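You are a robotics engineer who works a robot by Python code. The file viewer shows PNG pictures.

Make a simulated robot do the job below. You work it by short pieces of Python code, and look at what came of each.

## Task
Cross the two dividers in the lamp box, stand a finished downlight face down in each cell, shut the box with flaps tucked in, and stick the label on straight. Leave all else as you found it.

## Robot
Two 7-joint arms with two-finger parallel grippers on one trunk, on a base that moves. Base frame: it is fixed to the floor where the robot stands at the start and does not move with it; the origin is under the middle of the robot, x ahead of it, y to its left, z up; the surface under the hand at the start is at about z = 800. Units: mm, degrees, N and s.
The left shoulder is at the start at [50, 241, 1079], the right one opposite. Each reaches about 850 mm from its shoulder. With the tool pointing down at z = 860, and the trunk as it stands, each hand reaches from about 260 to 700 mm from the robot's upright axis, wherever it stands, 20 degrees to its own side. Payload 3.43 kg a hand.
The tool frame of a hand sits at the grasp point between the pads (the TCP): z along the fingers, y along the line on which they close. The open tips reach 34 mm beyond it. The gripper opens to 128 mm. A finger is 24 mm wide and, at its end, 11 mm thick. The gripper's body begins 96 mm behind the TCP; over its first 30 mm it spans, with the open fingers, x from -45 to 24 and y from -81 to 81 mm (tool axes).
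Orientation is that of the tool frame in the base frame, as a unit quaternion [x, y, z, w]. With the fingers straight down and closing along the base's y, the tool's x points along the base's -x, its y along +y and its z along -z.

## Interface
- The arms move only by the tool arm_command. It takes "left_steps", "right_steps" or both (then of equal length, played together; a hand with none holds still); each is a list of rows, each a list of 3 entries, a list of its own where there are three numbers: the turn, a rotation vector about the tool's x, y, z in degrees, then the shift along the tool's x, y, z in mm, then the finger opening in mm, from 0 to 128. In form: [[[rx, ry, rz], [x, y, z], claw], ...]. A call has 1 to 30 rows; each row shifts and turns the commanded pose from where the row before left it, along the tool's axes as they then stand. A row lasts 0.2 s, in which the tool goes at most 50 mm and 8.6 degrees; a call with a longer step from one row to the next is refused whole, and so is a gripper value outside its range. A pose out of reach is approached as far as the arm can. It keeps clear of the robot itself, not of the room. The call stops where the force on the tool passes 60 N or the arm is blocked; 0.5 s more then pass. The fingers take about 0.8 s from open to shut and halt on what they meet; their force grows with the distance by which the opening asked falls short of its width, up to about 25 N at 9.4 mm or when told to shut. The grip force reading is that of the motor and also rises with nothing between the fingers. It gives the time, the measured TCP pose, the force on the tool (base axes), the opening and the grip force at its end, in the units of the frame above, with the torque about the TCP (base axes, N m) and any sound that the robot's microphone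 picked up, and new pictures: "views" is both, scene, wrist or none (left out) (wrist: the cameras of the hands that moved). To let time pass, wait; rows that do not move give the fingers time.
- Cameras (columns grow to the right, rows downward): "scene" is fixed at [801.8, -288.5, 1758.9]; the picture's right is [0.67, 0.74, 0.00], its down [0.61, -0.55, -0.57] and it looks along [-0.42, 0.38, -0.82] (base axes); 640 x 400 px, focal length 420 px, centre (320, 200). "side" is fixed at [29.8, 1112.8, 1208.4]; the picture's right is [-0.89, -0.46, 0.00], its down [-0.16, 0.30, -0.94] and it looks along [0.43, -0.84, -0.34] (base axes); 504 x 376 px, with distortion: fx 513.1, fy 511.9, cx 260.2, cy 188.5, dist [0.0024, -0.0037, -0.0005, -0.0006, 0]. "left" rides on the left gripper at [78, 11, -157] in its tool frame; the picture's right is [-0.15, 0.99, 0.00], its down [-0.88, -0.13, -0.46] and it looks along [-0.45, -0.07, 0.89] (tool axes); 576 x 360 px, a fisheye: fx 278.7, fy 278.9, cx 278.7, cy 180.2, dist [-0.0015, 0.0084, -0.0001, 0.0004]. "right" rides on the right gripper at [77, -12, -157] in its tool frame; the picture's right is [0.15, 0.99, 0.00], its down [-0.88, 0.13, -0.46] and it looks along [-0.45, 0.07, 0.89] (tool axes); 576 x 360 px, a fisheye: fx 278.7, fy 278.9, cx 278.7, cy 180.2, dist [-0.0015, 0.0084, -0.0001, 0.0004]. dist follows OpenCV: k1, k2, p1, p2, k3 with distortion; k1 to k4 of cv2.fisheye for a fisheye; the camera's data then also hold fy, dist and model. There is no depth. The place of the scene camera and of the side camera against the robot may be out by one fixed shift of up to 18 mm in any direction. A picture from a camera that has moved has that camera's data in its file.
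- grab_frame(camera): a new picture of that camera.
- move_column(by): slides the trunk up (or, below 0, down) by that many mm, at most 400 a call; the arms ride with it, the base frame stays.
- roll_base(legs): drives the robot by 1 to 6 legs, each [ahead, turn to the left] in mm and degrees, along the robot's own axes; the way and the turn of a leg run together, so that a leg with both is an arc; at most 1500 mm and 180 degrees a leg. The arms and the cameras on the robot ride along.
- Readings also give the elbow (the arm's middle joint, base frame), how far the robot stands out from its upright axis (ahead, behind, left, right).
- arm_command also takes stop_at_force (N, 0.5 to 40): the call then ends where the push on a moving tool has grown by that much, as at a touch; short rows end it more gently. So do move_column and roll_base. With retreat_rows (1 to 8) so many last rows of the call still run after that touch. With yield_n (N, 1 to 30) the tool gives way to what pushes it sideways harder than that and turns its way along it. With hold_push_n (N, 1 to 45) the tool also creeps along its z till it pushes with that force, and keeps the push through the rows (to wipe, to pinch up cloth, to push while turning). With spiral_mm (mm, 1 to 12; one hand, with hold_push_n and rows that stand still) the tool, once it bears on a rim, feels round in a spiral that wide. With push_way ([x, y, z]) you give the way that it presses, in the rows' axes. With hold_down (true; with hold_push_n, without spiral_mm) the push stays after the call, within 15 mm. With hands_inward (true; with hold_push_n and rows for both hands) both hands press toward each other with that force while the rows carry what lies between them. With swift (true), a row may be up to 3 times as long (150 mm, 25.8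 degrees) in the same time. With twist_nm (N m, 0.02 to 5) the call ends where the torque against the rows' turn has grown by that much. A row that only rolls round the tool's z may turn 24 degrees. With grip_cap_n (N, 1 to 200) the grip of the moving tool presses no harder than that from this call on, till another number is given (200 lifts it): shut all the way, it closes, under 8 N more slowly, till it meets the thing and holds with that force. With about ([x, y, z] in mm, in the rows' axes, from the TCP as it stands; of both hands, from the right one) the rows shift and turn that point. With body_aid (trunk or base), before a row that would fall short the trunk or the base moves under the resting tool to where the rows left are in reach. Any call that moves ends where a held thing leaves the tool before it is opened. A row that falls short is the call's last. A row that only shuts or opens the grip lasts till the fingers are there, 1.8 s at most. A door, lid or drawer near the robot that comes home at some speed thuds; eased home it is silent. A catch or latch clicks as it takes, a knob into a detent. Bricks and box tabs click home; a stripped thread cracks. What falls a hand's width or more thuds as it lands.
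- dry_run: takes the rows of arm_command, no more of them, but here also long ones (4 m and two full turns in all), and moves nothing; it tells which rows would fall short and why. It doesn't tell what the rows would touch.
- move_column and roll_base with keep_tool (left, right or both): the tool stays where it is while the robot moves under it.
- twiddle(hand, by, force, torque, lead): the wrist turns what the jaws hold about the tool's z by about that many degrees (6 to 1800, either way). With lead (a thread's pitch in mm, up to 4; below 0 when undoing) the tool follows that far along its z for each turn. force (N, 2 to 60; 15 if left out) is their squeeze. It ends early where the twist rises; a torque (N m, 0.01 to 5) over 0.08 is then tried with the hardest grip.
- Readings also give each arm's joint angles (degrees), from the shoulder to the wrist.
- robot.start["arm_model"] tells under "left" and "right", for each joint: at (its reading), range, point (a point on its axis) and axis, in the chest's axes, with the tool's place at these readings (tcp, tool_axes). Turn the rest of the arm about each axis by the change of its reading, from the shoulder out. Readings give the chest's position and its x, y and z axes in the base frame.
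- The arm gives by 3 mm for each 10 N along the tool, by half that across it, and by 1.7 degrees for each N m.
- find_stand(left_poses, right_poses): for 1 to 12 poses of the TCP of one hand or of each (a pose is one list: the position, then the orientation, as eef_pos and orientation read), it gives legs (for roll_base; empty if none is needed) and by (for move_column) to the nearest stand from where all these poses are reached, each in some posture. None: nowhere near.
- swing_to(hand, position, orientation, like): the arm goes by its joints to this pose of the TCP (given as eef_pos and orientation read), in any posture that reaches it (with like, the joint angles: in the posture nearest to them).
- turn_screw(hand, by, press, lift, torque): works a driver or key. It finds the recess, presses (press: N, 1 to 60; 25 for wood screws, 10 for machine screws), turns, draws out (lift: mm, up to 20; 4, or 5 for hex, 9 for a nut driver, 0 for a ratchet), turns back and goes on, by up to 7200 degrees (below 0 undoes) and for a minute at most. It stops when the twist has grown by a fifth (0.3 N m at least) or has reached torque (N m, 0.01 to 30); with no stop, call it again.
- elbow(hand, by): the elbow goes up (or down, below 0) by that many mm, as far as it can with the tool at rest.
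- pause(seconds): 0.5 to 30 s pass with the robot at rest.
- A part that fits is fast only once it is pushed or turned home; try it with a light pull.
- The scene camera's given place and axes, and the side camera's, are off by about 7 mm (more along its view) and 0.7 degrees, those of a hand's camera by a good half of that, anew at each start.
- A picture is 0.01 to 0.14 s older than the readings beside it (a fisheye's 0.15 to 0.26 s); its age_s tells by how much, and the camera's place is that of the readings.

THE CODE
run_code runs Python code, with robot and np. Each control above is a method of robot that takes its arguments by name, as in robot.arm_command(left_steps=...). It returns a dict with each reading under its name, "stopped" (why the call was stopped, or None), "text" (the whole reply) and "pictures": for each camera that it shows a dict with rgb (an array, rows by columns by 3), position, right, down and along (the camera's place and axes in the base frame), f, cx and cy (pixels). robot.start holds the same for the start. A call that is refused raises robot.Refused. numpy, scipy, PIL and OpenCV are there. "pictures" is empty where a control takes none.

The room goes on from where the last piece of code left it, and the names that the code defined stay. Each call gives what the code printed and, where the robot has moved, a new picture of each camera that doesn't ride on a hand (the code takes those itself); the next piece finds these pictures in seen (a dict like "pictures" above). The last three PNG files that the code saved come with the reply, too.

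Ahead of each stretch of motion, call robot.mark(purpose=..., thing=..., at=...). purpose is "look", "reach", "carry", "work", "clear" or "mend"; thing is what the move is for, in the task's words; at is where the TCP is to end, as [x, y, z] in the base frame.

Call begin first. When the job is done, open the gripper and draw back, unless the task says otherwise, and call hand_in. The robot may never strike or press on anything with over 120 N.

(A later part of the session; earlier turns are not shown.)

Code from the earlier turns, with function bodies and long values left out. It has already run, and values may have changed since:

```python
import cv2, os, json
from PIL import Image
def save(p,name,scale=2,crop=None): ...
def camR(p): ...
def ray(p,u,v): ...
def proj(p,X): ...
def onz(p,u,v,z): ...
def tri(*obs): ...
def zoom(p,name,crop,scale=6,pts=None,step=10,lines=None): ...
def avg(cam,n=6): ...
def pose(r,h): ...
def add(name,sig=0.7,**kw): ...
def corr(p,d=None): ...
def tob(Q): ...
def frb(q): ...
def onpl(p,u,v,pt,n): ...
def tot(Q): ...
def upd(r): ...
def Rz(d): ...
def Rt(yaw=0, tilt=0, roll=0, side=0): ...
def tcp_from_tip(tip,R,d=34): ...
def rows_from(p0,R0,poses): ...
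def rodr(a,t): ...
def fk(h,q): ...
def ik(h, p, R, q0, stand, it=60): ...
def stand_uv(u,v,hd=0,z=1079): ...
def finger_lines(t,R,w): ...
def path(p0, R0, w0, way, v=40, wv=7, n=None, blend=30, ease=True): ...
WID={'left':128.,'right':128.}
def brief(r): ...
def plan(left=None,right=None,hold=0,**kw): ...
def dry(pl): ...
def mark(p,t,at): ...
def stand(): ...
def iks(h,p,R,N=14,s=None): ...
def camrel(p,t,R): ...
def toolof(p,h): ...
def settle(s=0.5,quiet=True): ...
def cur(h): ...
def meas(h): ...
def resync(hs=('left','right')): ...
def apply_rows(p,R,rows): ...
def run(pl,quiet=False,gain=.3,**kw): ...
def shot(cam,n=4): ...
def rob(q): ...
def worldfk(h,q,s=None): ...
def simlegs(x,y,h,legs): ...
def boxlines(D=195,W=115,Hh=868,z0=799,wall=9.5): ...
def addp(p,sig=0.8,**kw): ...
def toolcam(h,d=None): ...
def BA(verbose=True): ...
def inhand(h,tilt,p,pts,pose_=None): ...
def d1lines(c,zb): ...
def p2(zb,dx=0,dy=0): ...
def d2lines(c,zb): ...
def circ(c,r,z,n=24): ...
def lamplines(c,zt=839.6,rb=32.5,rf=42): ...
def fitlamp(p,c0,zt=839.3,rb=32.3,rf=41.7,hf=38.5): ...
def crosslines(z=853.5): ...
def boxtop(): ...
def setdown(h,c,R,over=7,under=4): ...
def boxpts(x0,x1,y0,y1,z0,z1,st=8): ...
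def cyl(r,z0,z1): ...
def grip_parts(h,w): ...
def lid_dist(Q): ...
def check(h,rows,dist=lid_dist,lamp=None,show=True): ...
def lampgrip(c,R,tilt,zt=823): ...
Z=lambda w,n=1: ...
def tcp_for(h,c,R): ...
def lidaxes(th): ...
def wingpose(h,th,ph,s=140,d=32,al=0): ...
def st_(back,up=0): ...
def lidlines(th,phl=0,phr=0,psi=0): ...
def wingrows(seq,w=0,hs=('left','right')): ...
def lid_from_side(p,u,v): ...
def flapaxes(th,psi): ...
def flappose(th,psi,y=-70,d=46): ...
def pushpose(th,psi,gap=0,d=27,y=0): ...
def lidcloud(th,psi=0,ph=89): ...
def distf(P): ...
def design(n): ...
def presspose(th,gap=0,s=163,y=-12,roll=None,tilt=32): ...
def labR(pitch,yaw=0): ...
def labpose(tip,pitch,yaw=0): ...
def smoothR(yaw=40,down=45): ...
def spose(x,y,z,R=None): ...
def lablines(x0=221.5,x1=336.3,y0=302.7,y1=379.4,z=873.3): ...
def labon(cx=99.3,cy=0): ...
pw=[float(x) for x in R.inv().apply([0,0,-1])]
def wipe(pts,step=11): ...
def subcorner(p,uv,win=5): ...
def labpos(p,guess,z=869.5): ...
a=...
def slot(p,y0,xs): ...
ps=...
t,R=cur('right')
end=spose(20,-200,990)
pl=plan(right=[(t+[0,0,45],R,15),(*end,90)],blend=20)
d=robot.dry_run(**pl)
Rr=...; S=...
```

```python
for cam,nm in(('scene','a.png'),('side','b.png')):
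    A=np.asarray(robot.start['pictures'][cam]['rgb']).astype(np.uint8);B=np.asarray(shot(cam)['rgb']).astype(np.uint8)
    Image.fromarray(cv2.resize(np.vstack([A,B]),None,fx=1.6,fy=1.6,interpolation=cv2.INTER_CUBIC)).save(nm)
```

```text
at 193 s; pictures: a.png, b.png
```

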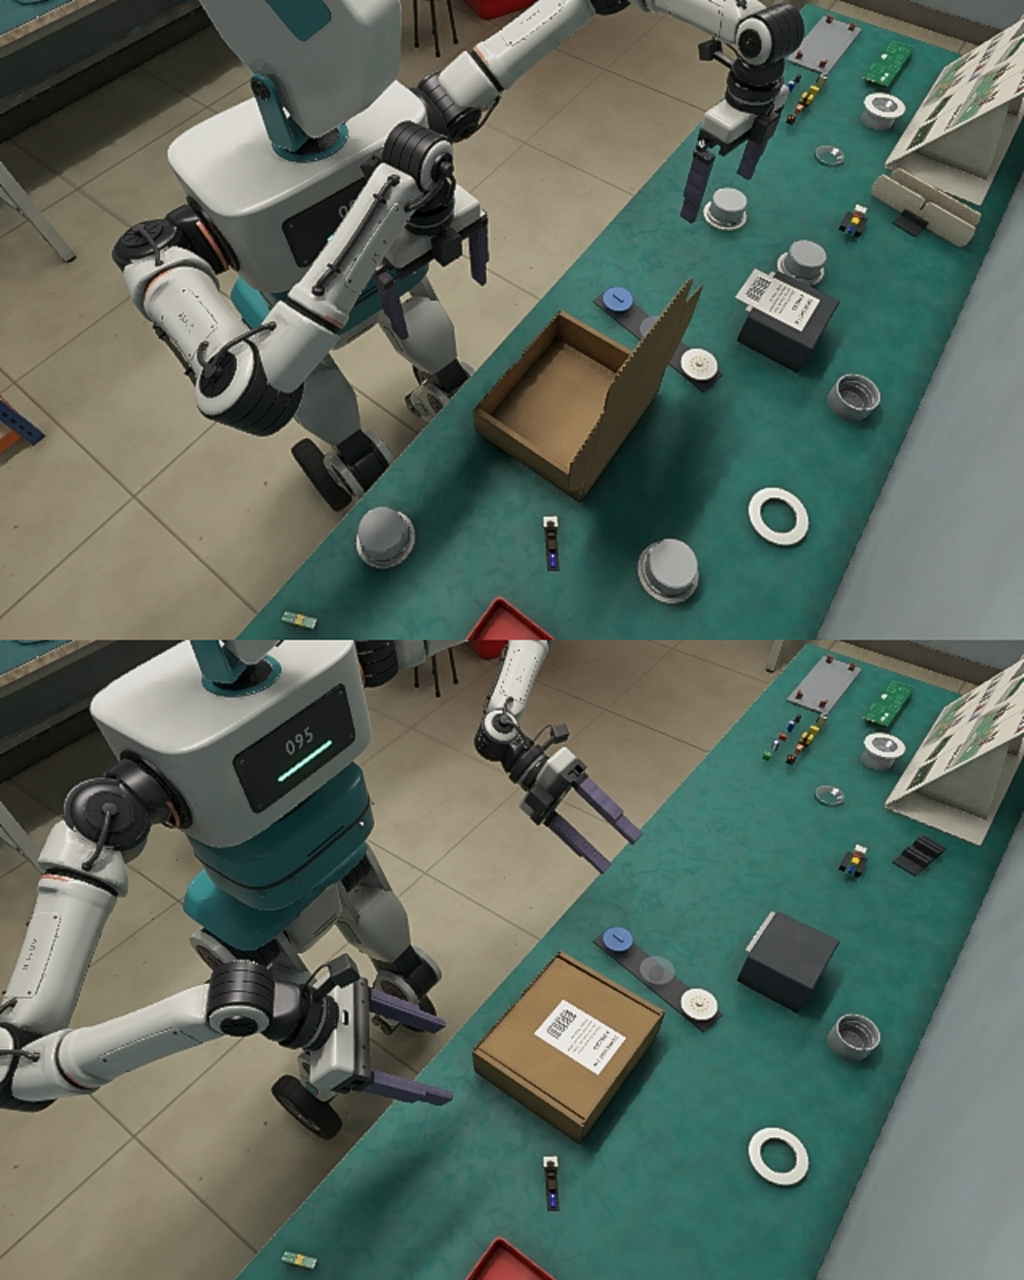

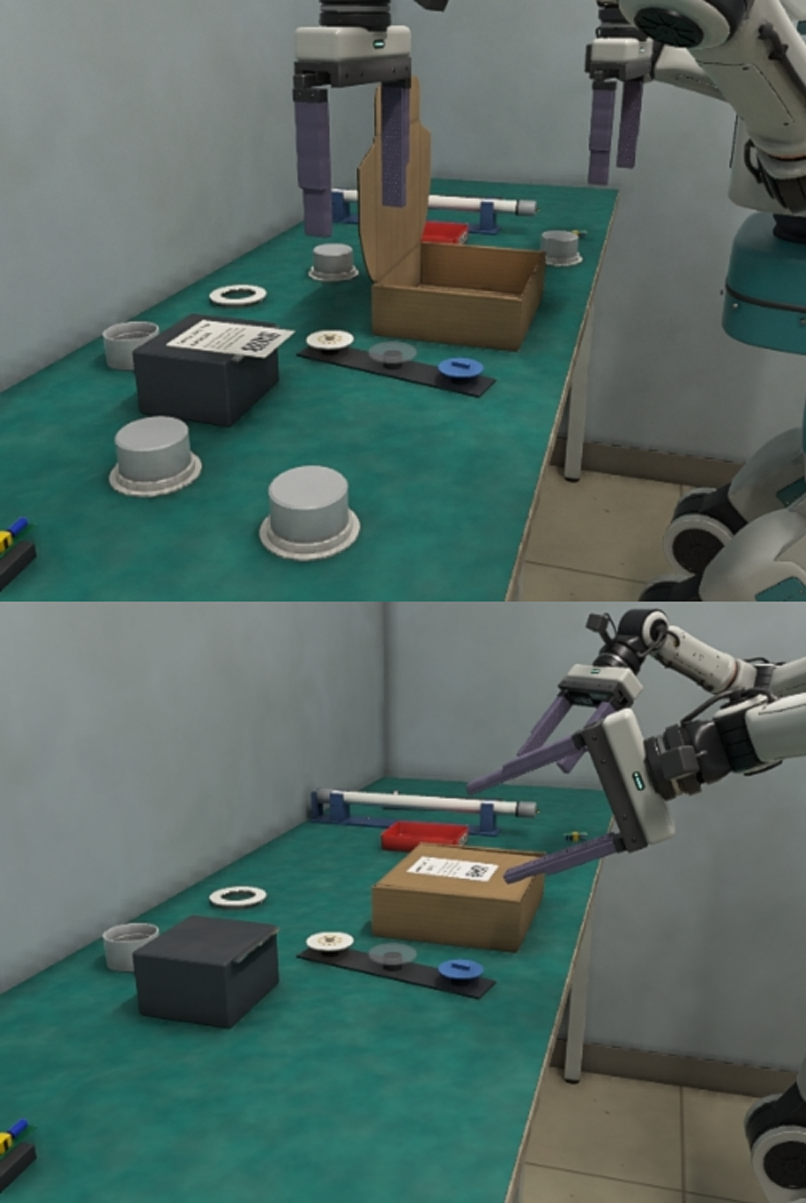

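Request:
hand_in()

```text
Handed in.
```

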